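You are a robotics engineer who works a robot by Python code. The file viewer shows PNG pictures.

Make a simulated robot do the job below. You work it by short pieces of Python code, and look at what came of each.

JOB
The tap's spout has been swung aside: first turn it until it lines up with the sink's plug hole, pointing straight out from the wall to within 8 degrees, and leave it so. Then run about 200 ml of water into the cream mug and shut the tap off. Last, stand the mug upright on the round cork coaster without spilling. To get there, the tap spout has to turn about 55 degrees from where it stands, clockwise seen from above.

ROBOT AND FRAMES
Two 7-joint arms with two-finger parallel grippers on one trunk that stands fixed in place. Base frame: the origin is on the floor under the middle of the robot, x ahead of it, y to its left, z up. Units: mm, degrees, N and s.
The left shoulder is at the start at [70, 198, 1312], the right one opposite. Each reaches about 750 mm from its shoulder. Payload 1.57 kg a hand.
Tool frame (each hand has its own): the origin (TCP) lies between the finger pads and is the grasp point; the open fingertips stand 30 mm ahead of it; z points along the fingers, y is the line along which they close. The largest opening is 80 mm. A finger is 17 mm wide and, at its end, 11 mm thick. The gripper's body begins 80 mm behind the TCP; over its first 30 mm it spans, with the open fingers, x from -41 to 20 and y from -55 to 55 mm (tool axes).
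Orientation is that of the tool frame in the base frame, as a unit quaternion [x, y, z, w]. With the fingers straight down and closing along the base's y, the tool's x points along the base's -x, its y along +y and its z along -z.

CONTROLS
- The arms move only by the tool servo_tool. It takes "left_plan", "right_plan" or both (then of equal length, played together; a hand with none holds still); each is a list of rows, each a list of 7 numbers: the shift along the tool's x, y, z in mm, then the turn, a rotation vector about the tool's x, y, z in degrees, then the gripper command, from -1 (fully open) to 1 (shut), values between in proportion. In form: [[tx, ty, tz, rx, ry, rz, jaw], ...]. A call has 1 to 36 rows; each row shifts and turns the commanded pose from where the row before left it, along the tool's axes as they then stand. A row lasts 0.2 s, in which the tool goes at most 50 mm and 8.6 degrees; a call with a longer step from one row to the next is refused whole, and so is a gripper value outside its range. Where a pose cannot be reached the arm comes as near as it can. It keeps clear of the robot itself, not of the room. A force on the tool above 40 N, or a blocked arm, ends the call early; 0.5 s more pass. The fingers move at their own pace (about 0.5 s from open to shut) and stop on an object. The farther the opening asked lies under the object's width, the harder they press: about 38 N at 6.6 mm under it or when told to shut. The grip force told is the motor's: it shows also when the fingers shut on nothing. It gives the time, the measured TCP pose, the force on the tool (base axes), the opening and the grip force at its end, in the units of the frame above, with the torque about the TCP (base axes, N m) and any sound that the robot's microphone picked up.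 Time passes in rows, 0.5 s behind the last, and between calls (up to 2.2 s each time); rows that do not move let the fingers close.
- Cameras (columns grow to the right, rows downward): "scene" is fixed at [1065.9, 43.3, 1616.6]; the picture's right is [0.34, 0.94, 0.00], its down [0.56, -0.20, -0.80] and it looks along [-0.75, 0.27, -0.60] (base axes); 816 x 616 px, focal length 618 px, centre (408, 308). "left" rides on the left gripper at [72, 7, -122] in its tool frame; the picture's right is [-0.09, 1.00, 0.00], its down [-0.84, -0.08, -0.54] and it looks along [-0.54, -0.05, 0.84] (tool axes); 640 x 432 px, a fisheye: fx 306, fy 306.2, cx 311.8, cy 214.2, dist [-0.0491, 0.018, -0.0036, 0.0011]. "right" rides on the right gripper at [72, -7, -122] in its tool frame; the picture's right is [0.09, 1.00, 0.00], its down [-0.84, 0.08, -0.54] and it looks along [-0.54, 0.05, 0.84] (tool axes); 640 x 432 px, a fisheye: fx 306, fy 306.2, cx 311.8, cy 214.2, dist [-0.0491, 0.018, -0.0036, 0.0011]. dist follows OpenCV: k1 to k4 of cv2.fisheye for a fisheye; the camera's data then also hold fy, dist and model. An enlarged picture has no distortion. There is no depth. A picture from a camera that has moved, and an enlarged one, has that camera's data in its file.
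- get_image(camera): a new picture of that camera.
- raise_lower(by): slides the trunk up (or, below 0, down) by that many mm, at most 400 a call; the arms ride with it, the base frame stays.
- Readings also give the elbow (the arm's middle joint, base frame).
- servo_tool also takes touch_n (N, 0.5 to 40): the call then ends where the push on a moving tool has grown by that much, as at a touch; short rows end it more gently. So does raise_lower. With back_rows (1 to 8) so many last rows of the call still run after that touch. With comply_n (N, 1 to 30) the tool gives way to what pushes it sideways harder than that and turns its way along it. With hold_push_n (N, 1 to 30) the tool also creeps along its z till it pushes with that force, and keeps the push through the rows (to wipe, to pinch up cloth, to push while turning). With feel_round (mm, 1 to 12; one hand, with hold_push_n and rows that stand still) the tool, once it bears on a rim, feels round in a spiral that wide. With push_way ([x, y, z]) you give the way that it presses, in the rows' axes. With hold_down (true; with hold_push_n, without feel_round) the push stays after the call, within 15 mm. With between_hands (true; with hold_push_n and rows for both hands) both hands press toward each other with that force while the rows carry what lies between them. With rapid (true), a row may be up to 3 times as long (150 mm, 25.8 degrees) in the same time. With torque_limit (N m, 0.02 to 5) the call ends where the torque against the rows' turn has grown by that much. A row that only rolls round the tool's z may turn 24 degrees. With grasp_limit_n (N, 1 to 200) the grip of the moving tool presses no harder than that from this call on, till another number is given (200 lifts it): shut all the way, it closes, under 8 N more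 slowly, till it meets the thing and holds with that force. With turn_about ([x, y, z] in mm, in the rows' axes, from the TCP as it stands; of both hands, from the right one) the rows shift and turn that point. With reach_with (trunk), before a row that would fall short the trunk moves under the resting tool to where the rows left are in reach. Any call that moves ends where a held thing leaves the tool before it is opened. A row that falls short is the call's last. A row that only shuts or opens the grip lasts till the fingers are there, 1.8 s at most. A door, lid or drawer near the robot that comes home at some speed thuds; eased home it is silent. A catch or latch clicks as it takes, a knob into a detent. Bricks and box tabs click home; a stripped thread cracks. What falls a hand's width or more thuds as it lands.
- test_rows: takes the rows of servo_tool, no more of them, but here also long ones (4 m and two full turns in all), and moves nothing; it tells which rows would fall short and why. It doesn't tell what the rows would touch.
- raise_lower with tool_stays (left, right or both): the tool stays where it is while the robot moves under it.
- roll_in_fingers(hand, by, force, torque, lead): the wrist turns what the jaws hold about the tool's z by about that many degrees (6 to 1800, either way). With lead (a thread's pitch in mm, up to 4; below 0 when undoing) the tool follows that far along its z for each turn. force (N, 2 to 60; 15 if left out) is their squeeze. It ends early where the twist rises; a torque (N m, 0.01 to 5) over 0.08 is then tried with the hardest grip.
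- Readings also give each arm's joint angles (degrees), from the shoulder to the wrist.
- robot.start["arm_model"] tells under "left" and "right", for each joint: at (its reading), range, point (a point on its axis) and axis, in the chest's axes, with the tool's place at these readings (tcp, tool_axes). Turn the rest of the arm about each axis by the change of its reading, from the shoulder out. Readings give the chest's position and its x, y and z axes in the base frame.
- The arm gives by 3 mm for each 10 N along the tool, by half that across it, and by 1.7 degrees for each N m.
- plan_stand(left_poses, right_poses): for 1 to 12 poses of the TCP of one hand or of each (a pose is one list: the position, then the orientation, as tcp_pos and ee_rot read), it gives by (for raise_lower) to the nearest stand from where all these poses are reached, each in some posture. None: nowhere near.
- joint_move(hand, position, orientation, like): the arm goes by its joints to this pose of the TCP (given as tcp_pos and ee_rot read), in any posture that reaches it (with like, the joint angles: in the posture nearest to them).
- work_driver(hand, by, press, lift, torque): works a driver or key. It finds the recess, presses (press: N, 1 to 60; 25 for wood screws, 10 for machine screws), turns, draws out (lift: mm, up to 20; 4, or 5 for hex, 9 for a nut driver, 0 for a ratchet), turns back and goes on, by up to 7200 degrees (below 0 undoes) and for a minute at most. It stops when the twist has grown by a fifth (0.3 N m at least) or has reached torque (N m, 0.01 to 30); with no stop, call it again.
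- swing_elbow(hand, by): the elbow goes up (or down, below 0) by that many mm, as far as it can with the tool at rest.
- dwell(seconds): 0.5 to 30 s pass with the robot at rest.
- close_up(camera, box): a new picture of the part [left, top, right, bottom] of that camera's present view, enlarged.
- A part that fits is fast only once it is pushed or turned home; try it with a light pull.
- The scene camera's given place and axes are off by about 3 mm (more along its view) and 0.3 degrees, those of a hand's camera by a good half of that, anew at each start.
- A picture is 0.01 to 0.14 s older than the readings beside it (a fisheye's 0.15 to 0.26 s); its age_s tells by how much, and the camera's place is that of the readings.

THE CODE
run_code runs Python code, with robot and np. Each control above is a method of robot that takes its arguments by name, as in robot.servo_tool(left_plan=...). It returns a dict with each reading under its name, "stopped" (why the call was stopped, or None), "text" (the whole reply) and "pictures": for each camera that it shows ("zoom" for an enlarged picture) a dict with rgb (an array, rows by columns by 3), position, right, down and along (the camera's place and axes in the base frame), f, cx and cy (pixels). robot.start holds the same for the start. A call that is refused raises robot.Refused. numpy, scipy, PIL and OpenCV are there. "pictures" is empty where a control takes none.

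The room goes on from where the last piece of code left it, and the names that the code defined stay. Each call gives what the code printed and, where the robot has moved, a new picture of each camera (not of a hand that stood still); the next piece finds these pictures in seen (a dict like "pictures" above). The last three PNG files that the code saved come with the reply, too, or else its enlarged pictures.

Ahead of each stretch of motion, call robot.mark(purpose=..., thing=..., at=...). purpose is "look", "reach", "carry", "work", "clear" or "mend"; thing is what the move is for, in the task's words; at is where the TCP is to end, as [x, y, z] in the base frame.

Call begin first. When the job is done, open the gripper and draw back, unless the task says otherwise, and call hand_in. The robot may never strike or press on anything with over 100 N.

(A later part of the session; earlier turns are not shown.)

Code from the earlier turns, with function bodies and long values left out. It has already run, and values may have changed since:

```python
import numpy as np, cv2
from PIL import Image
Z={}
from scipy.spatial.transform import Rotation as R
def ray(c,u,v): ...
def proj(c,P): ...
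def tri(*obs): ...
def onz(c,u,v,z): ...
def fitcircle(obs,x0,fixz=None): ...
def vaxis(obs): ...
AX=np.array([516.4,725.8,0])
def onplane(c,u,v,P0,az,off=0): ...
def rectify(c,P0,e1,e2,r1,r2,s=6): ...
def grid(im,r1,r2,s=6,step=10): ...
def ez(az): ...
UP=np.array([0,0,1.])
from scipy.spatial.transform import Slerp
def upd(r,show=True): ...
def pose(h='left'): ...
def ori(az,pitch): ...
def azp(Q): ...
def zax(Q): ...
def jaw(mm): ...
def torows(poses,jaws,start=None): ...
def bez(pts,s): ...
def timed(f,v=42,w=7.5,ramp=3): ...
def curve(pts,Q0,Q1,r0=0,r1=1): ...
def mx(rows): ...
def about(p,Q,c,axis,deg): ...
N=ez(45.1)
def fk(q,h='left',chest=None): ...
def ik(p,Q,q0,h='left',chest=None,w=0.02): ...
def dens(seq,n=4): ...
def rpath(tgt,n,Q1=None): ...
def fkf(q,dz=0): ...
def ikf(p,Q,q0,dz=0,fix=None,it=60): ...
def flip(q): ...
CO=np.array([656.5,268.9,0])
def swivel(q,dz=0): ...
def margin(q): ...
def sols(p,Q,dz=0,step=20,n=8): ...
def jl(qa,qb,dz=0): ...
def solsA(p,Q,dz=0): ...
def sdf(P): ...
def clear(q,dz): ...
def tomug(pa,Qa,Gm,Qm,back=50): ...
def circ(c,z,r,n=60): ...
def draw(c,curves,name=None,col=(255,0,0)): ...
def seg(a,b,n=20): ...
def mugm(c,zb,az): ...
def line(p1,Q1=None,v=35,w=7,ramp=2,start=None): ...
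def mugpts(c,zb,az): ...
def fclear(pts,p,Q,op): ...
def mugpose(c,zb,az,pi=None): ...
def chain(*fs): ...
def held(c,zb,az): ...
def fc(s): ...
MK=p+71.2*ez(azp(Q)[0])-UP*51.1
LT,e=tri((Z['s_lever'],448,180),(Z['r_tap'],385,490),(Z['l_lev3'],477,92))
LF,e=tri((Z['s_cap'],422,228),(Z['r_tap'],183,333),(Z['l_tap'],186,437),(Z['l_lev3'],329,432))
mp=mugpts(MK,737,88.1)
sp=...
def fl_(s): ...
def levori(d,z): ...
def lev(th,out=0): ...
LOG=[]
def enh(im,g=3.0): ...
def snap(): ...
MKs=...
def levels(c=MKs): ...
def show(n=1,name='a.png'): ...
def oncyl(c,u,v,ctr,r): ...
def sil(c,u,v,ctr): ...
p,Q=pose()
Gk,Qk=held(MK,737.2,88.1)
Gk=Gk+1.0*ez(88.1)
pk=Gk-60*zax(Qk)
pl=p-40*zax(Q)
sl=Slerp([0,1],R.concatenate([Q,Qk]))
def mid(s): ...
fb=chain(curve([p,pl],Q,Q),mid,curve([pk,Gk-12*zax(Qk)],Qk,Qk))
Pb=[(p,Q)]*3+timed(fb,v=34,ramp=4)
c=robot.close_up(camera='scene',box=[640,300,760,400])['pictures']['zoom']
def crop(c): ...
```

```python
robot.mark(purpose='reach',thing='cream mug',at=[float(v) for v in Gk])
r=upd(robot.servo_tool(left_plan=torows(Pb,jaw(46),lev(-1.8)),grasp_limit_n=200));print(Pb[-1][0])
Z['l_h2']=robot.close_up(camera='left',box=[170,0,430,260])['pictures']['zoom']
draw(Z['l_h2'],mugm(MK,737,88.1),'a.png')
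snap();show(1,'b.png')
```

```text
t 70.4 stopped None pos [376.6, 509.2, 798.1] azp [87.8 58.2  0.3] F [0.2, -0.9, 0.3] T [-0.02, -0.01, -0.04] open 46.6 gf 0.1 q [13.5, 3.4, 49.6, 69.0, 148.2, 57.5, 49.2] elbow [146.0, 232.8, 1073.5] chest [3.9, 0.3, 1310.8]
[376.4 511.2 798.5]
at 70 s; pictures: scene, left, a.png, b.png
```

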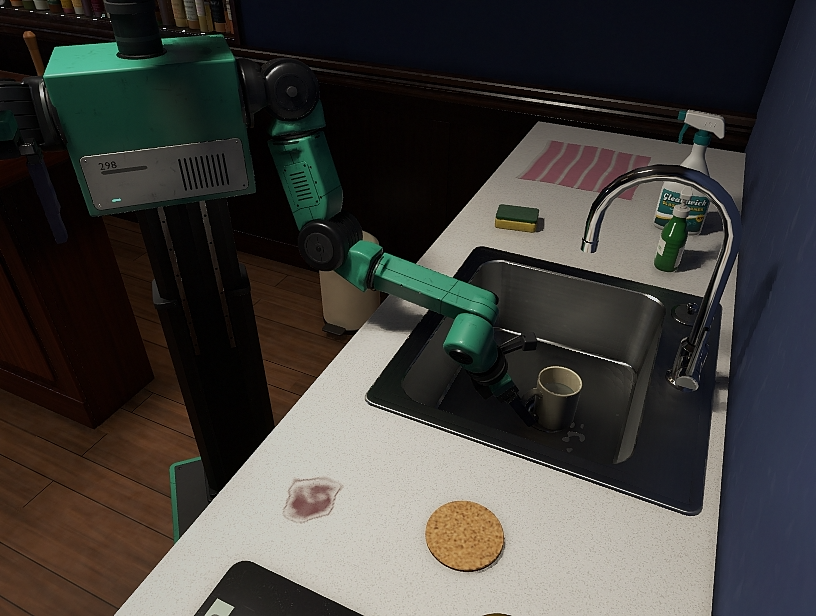

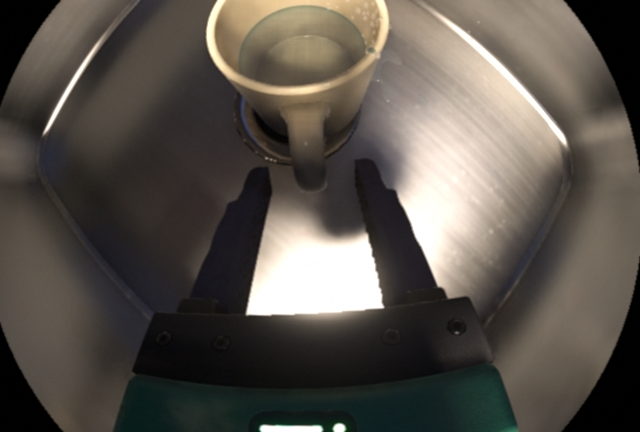

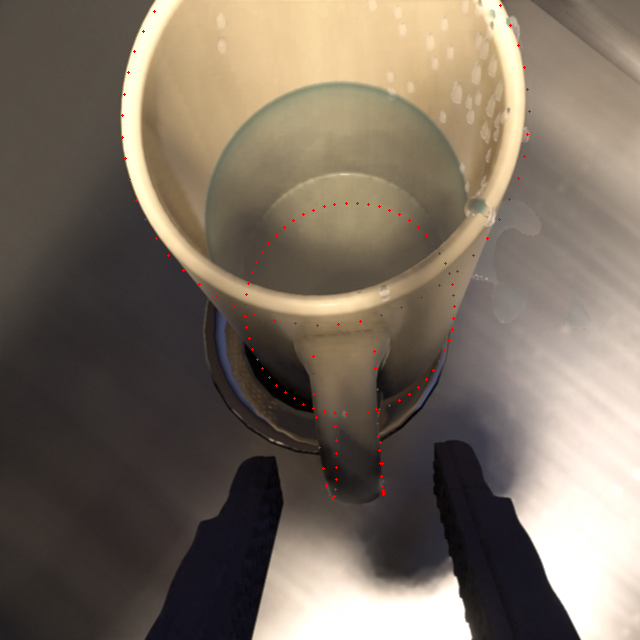

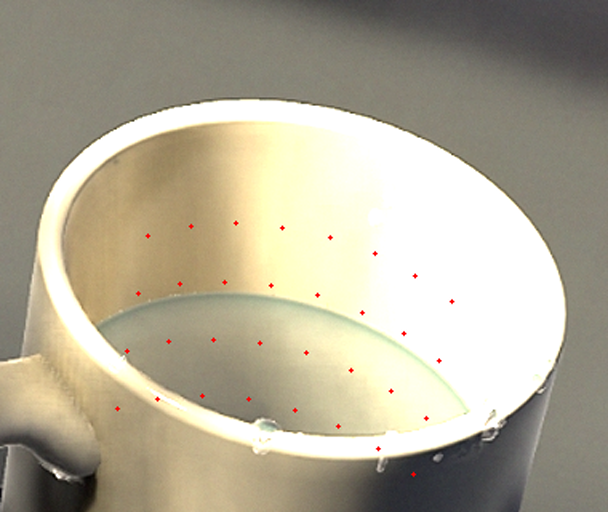

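```python
c=Z['l_h2']
x,e=fitcircle([(c,[(122,120),(526,100),(320,318),(155,0),(185,272),(450,262),(140,208)])],[379,588,832,40]);print(x,e)
x,e=fitcircle([(c,[(122,120),(526,100),(320,318),(155,0),(185,272),(450,262),(140,208)])],[379,588,832,40],831);print(x,e)
def vol(z,zf=745): return np.pi*(34.4+0.5*1.8*(z-zf)/87)**2*(z-zf)/1000
for rr in (34.5,35.4,36): 
    zz=[oncyl(c,u,v,x,rr) for u,v in [(212,175),(240,125),(280,95),(335,81),(400,96),(440,130)]];print(rr,np.round(zz,1),vol(np.median(zz)))
snap();a=LOG[-1][1];show(2)
zz=[oncyl(a,220+u/1.6,170+v/1.6,MKs,35.4) for u,v in [(140,304),(225,293),(320,307),(400,348)]];print(np.round(zz,1),vol(np.median(zz)))
```

```text
[381.7 506.2 941.1   0. ] [-0. -0. -0. -0.  0. -0. -0.]
[378.4 589.7 831.9  40.1] [-0.5  0.4  0.1  0.   0.6 -0.7  0. ]
34.5 [794.9 795.7 795.7 795.8 796.  796.2] 194.341140052184
35.4 [793.2 794.4 794.5 794.7 794.7 794.5] 189.6095752370689
36 [792.  793.5 793.8 793.9 793.9 793.4] 186.12666116004215
[795.  794.9 795.2 794.4] 191.2725323611453
at 70 s; pictures: a.png
```

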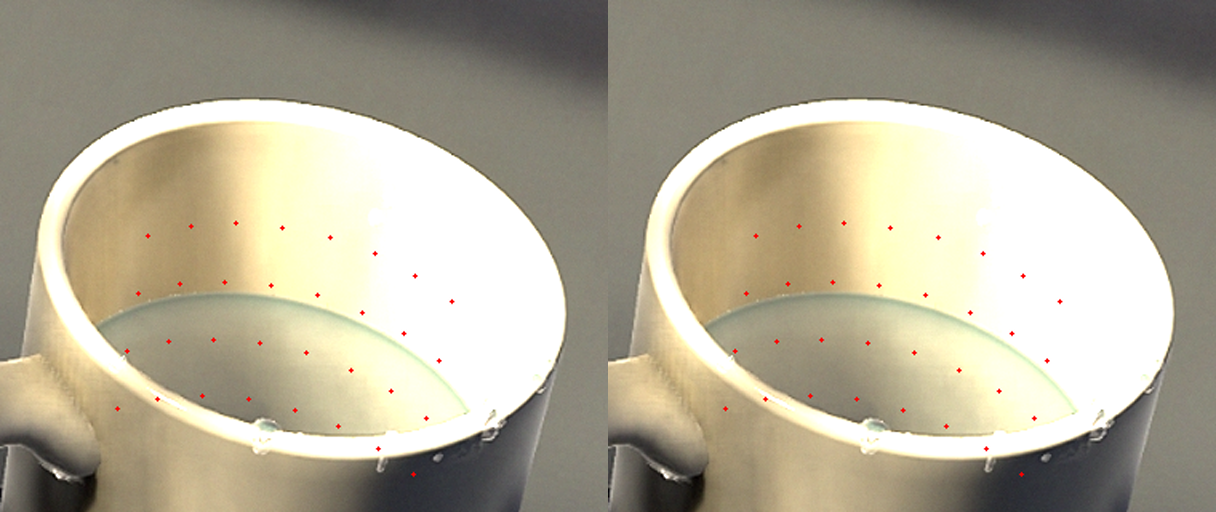

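```python
r=robot.dwell(seconds=1.0);F0=r.get('left_mean force',r['left_ft_force']);print('zero',F0,r['left_torque']);upd(r,False)
Gk,Qk=held([378.6,589.0],737.2,88.0);Gk=Gk+0.8*ez(88)
P=line(Gk,Qk,v=7,ramp=1)
robot.mark(purpose='reach',thing='cream mug',at=[float(v) for v in Gk])
r=upd(robot.servo_tool(left_plan=torows(P+[P[-1]]*4,list(np.linspace(jaw(42),jaw(30),len(P)))+[jaw(22),jaw(15),1,1])));print(Gk)
REF2=robot.close_up(camera='left',box=[170,0,430,260])['pictures']['zoom'];GP1=pose()
if 12<r['left_opening']<16 and r['left_grasp_force']>30:
    p,Q=pose()
    robot.mark(purpose='carry',thing='cream mug',at=[float(v) for v in held(CO,912.6,58)[0]])
    P=line(p+UP*22,v=9,ramp=2)
    r=upd(robot.servo_tool(left_plan=torows(P+[P[-1]]*4,1)));print(r['left_mean force'])
    c=robot.close_up(camera='left',box=[170,0,430,260])['pictures']['zoom']
    Image.fromarray(np.hstack([REF2['rgb'],c['rgb']])).save('a.png')
```

```text
zero [-0.3, 0.04, -0.05] [-0.02, 0.0, 0.01]
t 73.4 stopped None pos [377.3, 518.0, 791.5] azp [88.1 58.6 -0.2] F [2.0, 1.1, -0.7] T [0.1, -0.07, -0.02] open 13.8 gf 38.0 q [15.0, 5.8, 50.4, 64.0, 148.3, 55.3, 48.9] elbow [151.9, 244.5, 1080.2] chest [4.1, 0.5, 1310.8]
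[376.1 518.6 788.3]
t 76.0 stopped None pos [376.5, 518.6, 811.9] azp [88.1 59.1 -0.2] F [0.9, -0.1, -4.9] T [-0.34, 0.02, 0.0] open 13.8 gf 38.2 q [13.0, 5.0, 49.0, 70.9, 151.1, 60.4, 46.9] elbow [142.3, 240.3, 1076.1] chest [4.2, 2.2, 1312.5]
[0.12, -0.03, -4.52]
at 76 s; pictures: scene, left, a.png
```

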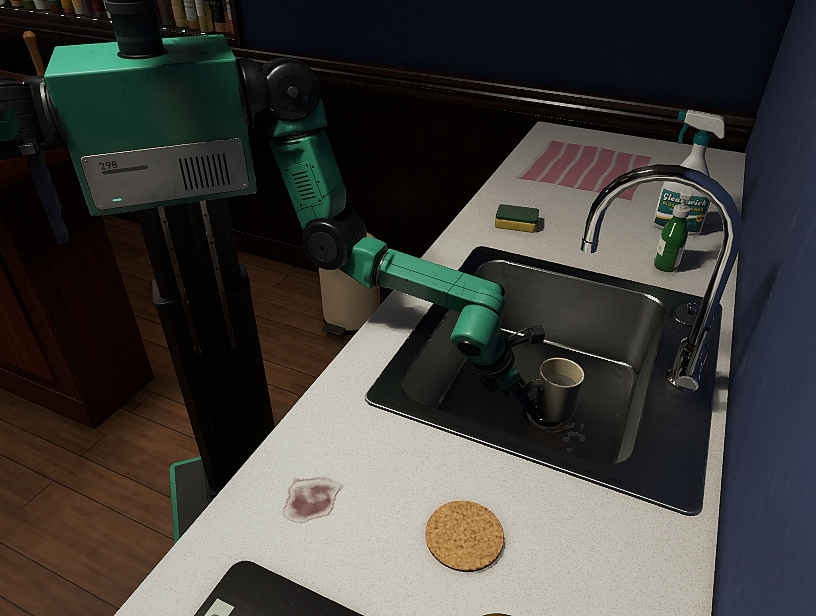

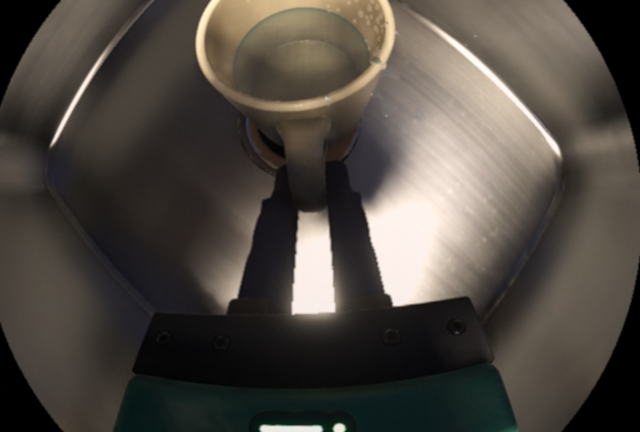

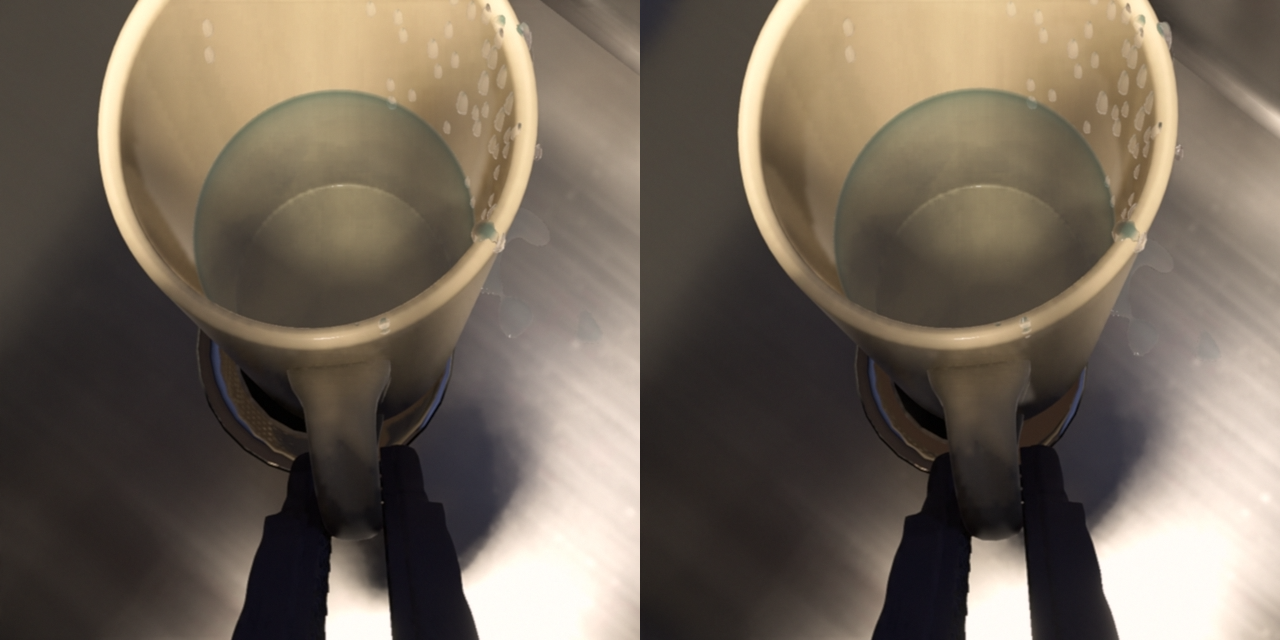

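```python
def held(c,zb,az): return np.array([c[0],c[1],zb+53.5])-70*ez(az),ori(az,58.6)
p,Q=pose();a0=azp(Q)[0];c0=p+70*ez(a0)-UP*53.5;AZC=58
print('jar front',onz(Z['r_coast'],140,480,907),onz(Z['r_coast'],40,550,907),onz(Z['r_coast'],228,540,907))
pts=[c0,c0+[5,-10,190],[470,490,1000],[CO[0]-10,CO[1]+12,985],[CO[0],CO[1],932]]
def fc(s):
    b=bez(pts,s);u=np.clip((s-.25)/.72,0,1);return held(b,b[2],a0+(AZC-a0)*u*u*(3-2*u))
ok=True
for s in np.linspace(0,1,16):
    a,b=fc(s);q,e=ikf(a,b,[20,0,20,90,150,70,40],0,fix=1);m=bez(pts,s);cl=clear(q,0);MP=mugpts(m,m[2],azp(b)[0]);mc=sdf(MP).min()-4
    cam=a+b.apply([72,7,-122]);dn=np.linalg.norm(sp-cam,axis=1).min();dm=min(np.linalg.norm(MP-x,axis=1).min() for x in sp)
    print(m,q.round(),round(e),{k:cl[k] for k in ('fore','wrist','hand')},'mug',round(mc),'cam-spout',round(dn),'mug-spout',round(dm));ok&=mc>18 and dn>60 and cl['fore']>85 and dm>50
P=timed(fc,v=26,w=4,ramp=5);rows=torows(P,1);t=robot.test_rows(left_plan=torows(P+[held(CO,908,AZC)],1))['text'];print(t,mx(rows),ok)
if ok and 'every row' in t:
    robot.mark(purpose='carry',thing='cream mug',at=[float(v) for v in held(CO,912.6,AZC)[0]])
    r=upd(robot.servo_tool(left_plan=rows));print(P[-1][0])
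    Z['s_c']=robot.close_up(camera='scene',box=[370,430,570,585])['pictures']['zoom']
    Z['l_c']=robot.close_up(camera='left',box=[170,0,430,260])['pictures']['zoom']
    p,Q=pose();m=p+70*ez(azp(Q)[0])-UP*53.5
    draw(Z['s_c'],mugm(m,m[2],azp(Q)[0])+[circ(CO,912.6,49.7)],'a.png');draw(Z['l_c'],mugm(m,m[2],azp(Q)[0])+[circ(CO,912.6,49.7)],'b.png')
```

```text
jar front [812.5 210.5 907. ] [862.2 174.4 907. ] [847.7 257.7 907. ]
[378.8 588.6 758.4] [ 18.   0.  58.  71. 144.  56.  41.] 0 {'fore': 119, 'wrist': 125, 'hand': 120} mug 107 cam-spout 177 mug-spout 171
[382.3 583.8 805.5] [ 14.   0.  51.  83. 149.  68.  41.] 0 {'fore': 152, 'wrist': 159, 'hand': 138} mug 108 cam-spout 138 mug-spout 160
[390.1 574.6 845.6] [ 14.   0.  47.  91. 150.  76.  41.] 0 {'fore': 163, 'wrist': 191, 'hand': 150} mug 109 cam-spout 116 mug-spout 161
[402.2 560.9 879.4] [ 15.   0.  44.  96. 149.  83.  41.] 0 {'fore': 165, 'wrist': 214, 'hand': 146} mug 110 cam-spout 113 mug-spout 146
[418.1 543.  907.2] [ 17.   0.  39.  99. 147.  89.  42.] 0 {'fore': 168, 'wrist': 234, 'hand': 134} mug 112 cam-spout 128 mug-spout 120
[437.7 521.1 929.6] [ 19.   0.  35. 100. 145.  93.  43.] 0 {'fore': 173, 'wrist': 252, 'hand': 120} mug 106 cam-spout 155 mug-spout 109
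[460.3 495.6 946.8] [ 21.   0.  30. 100. 144.  97.  43.] 0 {'fore': 177, 'wrist': 269, 'hand': 110} mug 79 cam-spout 186 mug-spout 117
[485.3 467.2 959.4] [ 24.   0.  25.  99. 144.  99.  44.] 0 {'fore': 182, 'wrist': 281, 'hand': 106} mug 59 cam-spout 220 mug-spout 142
[512.1 436.8 967.6] [ 26.   0.  20.  97. 144. 101.  45.] 0 {'fore': 187, 'wrist': 289, 'hand': 110} mug 57 cam-spout 257 mug-spout 176
[539.6 405.2 971.9] [ 29.   0.  15.  93. 146. 101.  47.] 0 {'fore': 194, 'wrist': 294, 'hand': 114} mug 61 cam-spout 295 mug-spout 214
[566.9 373.7 972.6] [ 32.   0.  10.  88. 147. 100.  49.] 0 {'fore': 202, 'wrist': 294, 'hand': 115} mug 62 cam-spout 332 mug-spout 255
[592.9 343.5 969.9] [ 35.   0.   6.  82. 149.  98.  51.] 0 {'fore': 212, 'wrist': 292, 'hand': 112} mug 59 cam-spout 368 mug-spout 295
[616.3 316.2 964.3] [ 39.   0.   2.  74. 152.  96.  53.] 0 {'fore': 223, 'wrist': 286, 'hand': 107} mug 53 cam-spout 400 mug-spout 331
[635.8 293.4 955.9] [ 43.   0.  -2.  66. 154.  92.  56.] 0 {'fore': 236, 'wrist': 278, 'hand': 98} mug 45 cam-spout 427 mug-spout 362
[649.7 277.  945.1] [ 47.   0.  -5.  58. 156.  89.  59.] 0 {'fore': 249, 'wrist': 267, 'hand': 88} mug 34 cam-spout 447 mug-spout 385
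[656.5 268.9 932. ] [ 50.   0.  -8.  50. 158.  85.  63.] 0 {'fore': 260, 'wrist': 254, 'hand': 75} mug 21 cam-spout 457 mug-spout 398
every row is in reach (26, np.float64(25.0), np.float64(2.8)) True
t 82.2 stopped None pos [620.3, 210.0, 982.2] azp [58.7 58.3 -0.3] F [-0.2, 0.1, -5.6] T [-0.27, 0.14, -0.02] open 13.8 gf 37.8 q [46.1, -15.1, 18.8, 58.0, 131.2, 79.8, 50.8] elbow [265.8, 141.7, 1160.4] chest [4.5, 0.3, 1311.5]
[619.4 209.5 985.5]
at 82 s; pictures: scene, left, a.png, b.png
```

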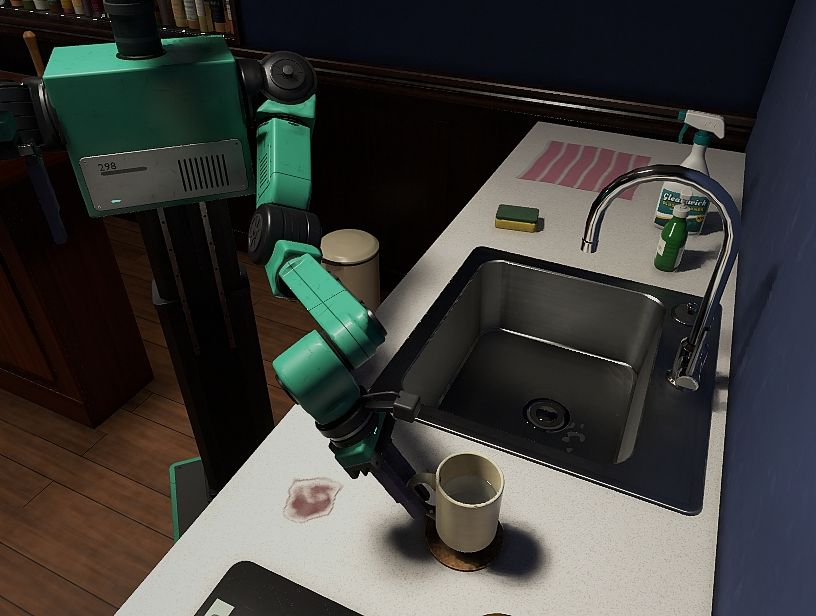

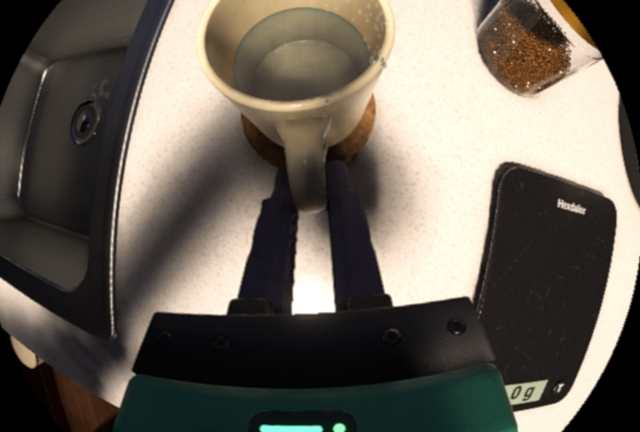

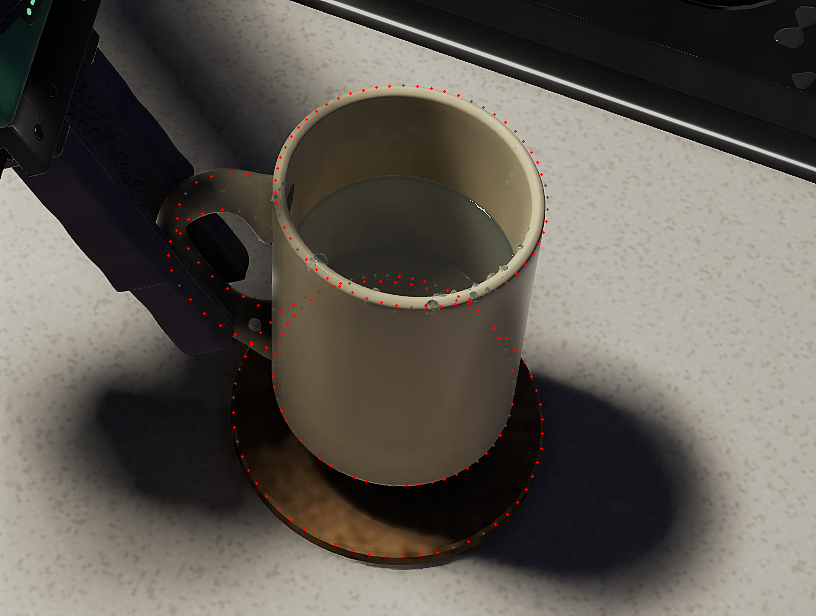

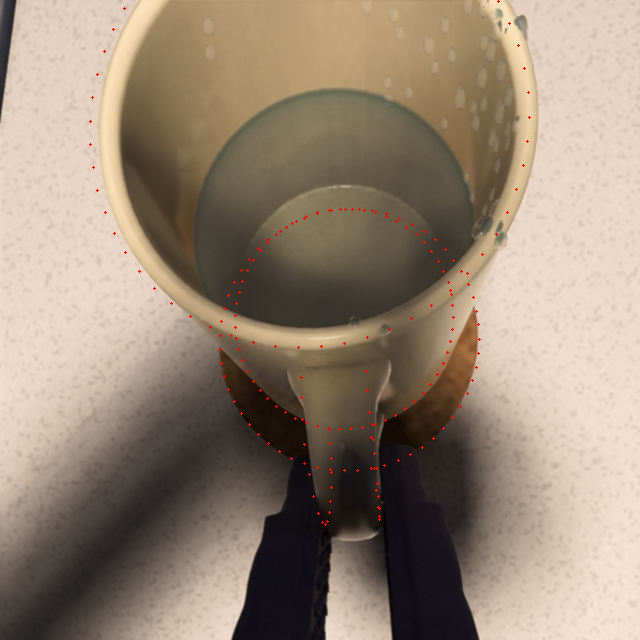

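```python
p,Q=pose()
P=[(p-UP*d,Q) for d in [3,7,10,12,13.5,15,16.3,17.6,18.9,20.2,21.5,22.8,24]]
r=upd(robot.servo_tool(left_plan=torows(P,1),touch_n=4))
c=robot.close_up(camera='scene',box=[370,430,570,585])['pictures']['zoom']
draw(c,mugm(CO,912.6,58.7)+[circ(CO,912.6,49.7)],'a.png');
```

```text
t 85.0 stopped stopped in row 11 (left hand): the force on the tool changed by as much as was asked; the commanded pose now lies on the row's line, as far along as the tool got pos [620.3, 208.6, 966.8] azp [58.9 58.  -0.4] F [-0.2, -0.2, -3.1] T [-0.27, 0.11, 0.0] open 13.8 gf 38.2 q [46.3, -14.8, 19.4, 54.2, 130.2, 76.8, 53.2] elbow [264.7, 144.7, 1163.3] chest [4.0, 0.2, 1311.5]
at 85 s; pictures: scene, left, a.png
```

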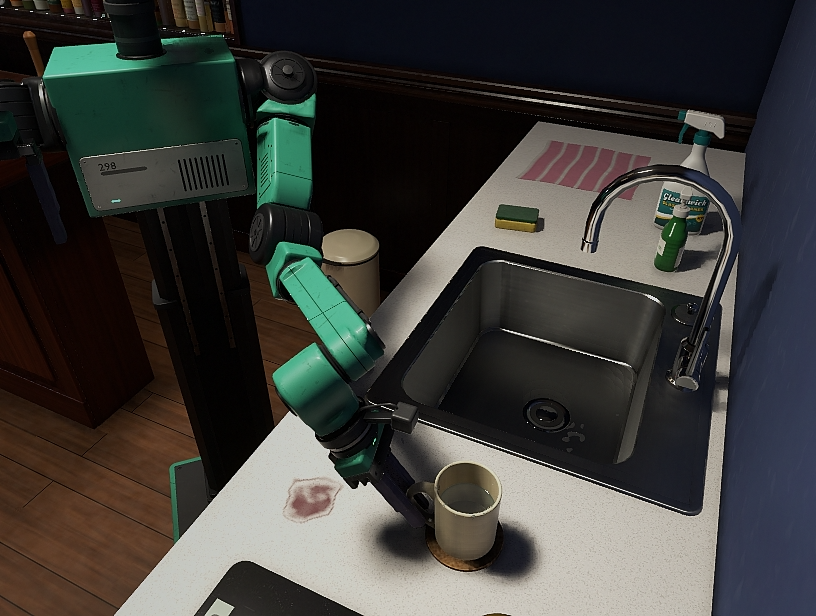

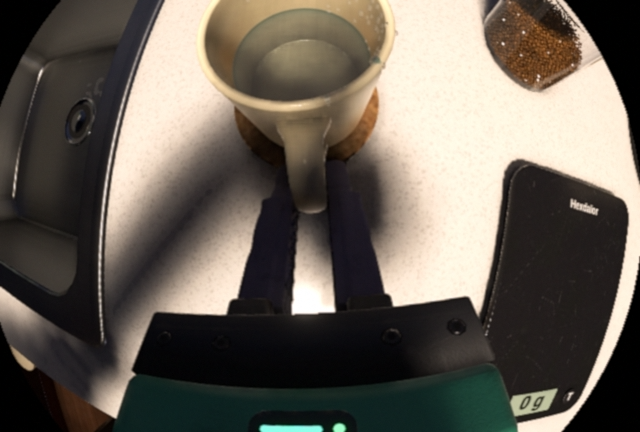

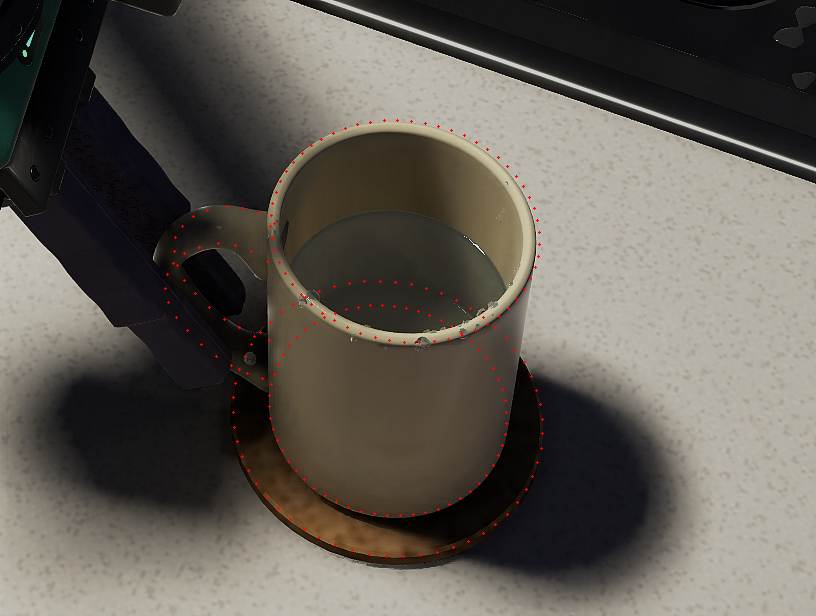

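```python
p,Q=pose();p1=p-UP*0.8;end=p-115*zax(Q)+np.array([-35,0,0])
fr=curve([p1,p-90*zax(Q),p-100*zax(Q),end],Q,Q)
cm=min(fclear(mugpts(CO,912.6,58.9),*fr(s),60) for s in np.linspace(0,1,30))
P=[(p1,Q)]*4+timed(fr,v=30,ramp=3);J=[1,jaw(30),jaw(60),jaw(60)]+list(np.linspace(jaw(60),-1,len(P)-4))
rows=torows(P,J);t=robot.test_rows(left_plan=rows)['text'];print(t,cm)
if 'every row' in t and cm>10:
    robot.mark(purpose='clear',thing='cream mug',at=[float(v) for v in end])
    r=upd(robot.servo_tool(left_plan=rows))
    c=robot.close_up(camera='scene',box=[370,430,570,585])['pictures']['zoom'];Z['fin']=c
    draw(c,[circ(CO,1007.6,40),circ(CO,912.6+8+52.2,35.4),circ(CO,912.6,49.7)],'a.png')
    c=robot.close_up(camera='scene',box=[540,170,720,305])['pictures']['zoom'];draw(c,[circ(AX-N*188,1114,13)],'b.png')
    c=robot.close_up(camera='scene',box=[640,300,760,400])['pictures']['zoom']
    Image.fromarray(np.hstack([crop(Z['s_lever']),crop(c)])).resize((810,570)).save('c.png')
```

```text
every row is in reach 15.208878229713186
t 88.7 stopped None pos [553.9, 157.7, 1061.6] azp [58.5 58.3 -0.3] F [0.9, 0.1, 0.5] T [0.01, -0.01, -0.01] open 79.8 gf 0.0 q [34.4, -15.2, -1.7, 89.2, 137.7, 105.2, 48.0] elbow [228.5, 134.4, 1128.2] chest [2.4, -0.8, 1311.8]
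at 89 s; pictures: scene, left, a.png, b.png, c.png
```

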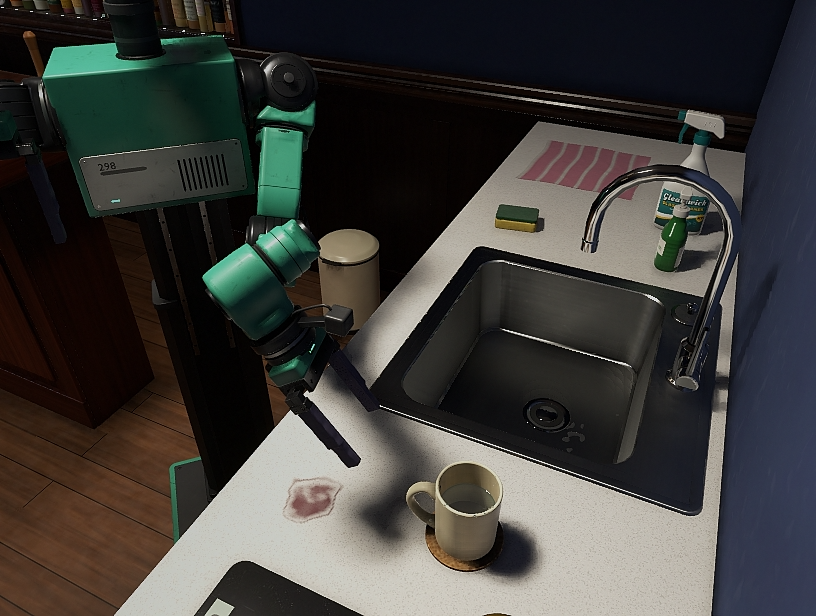

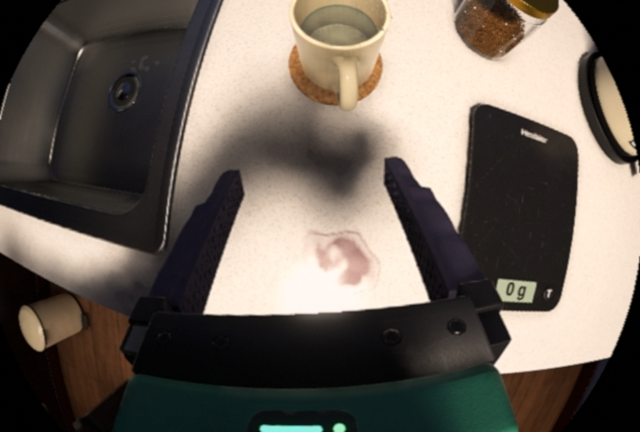

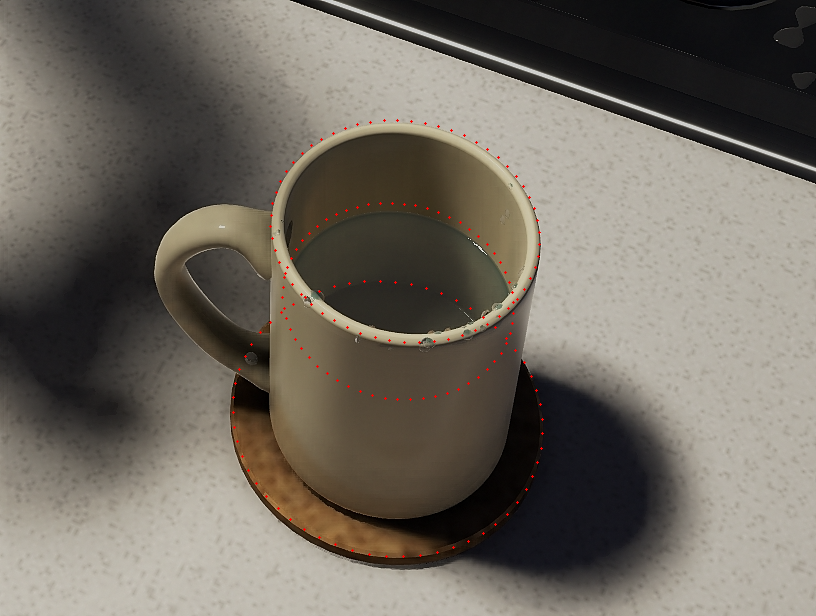

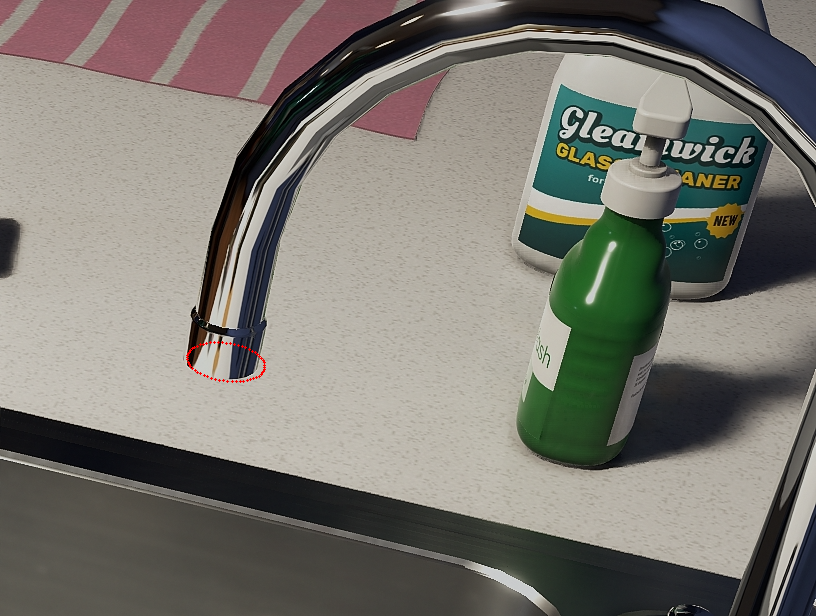

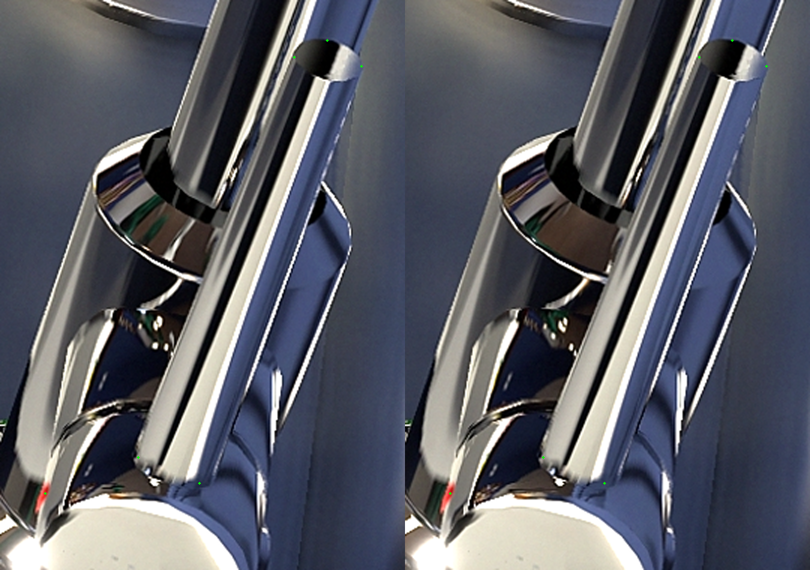

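Request:
hand_in()

```text
Handed in.
```

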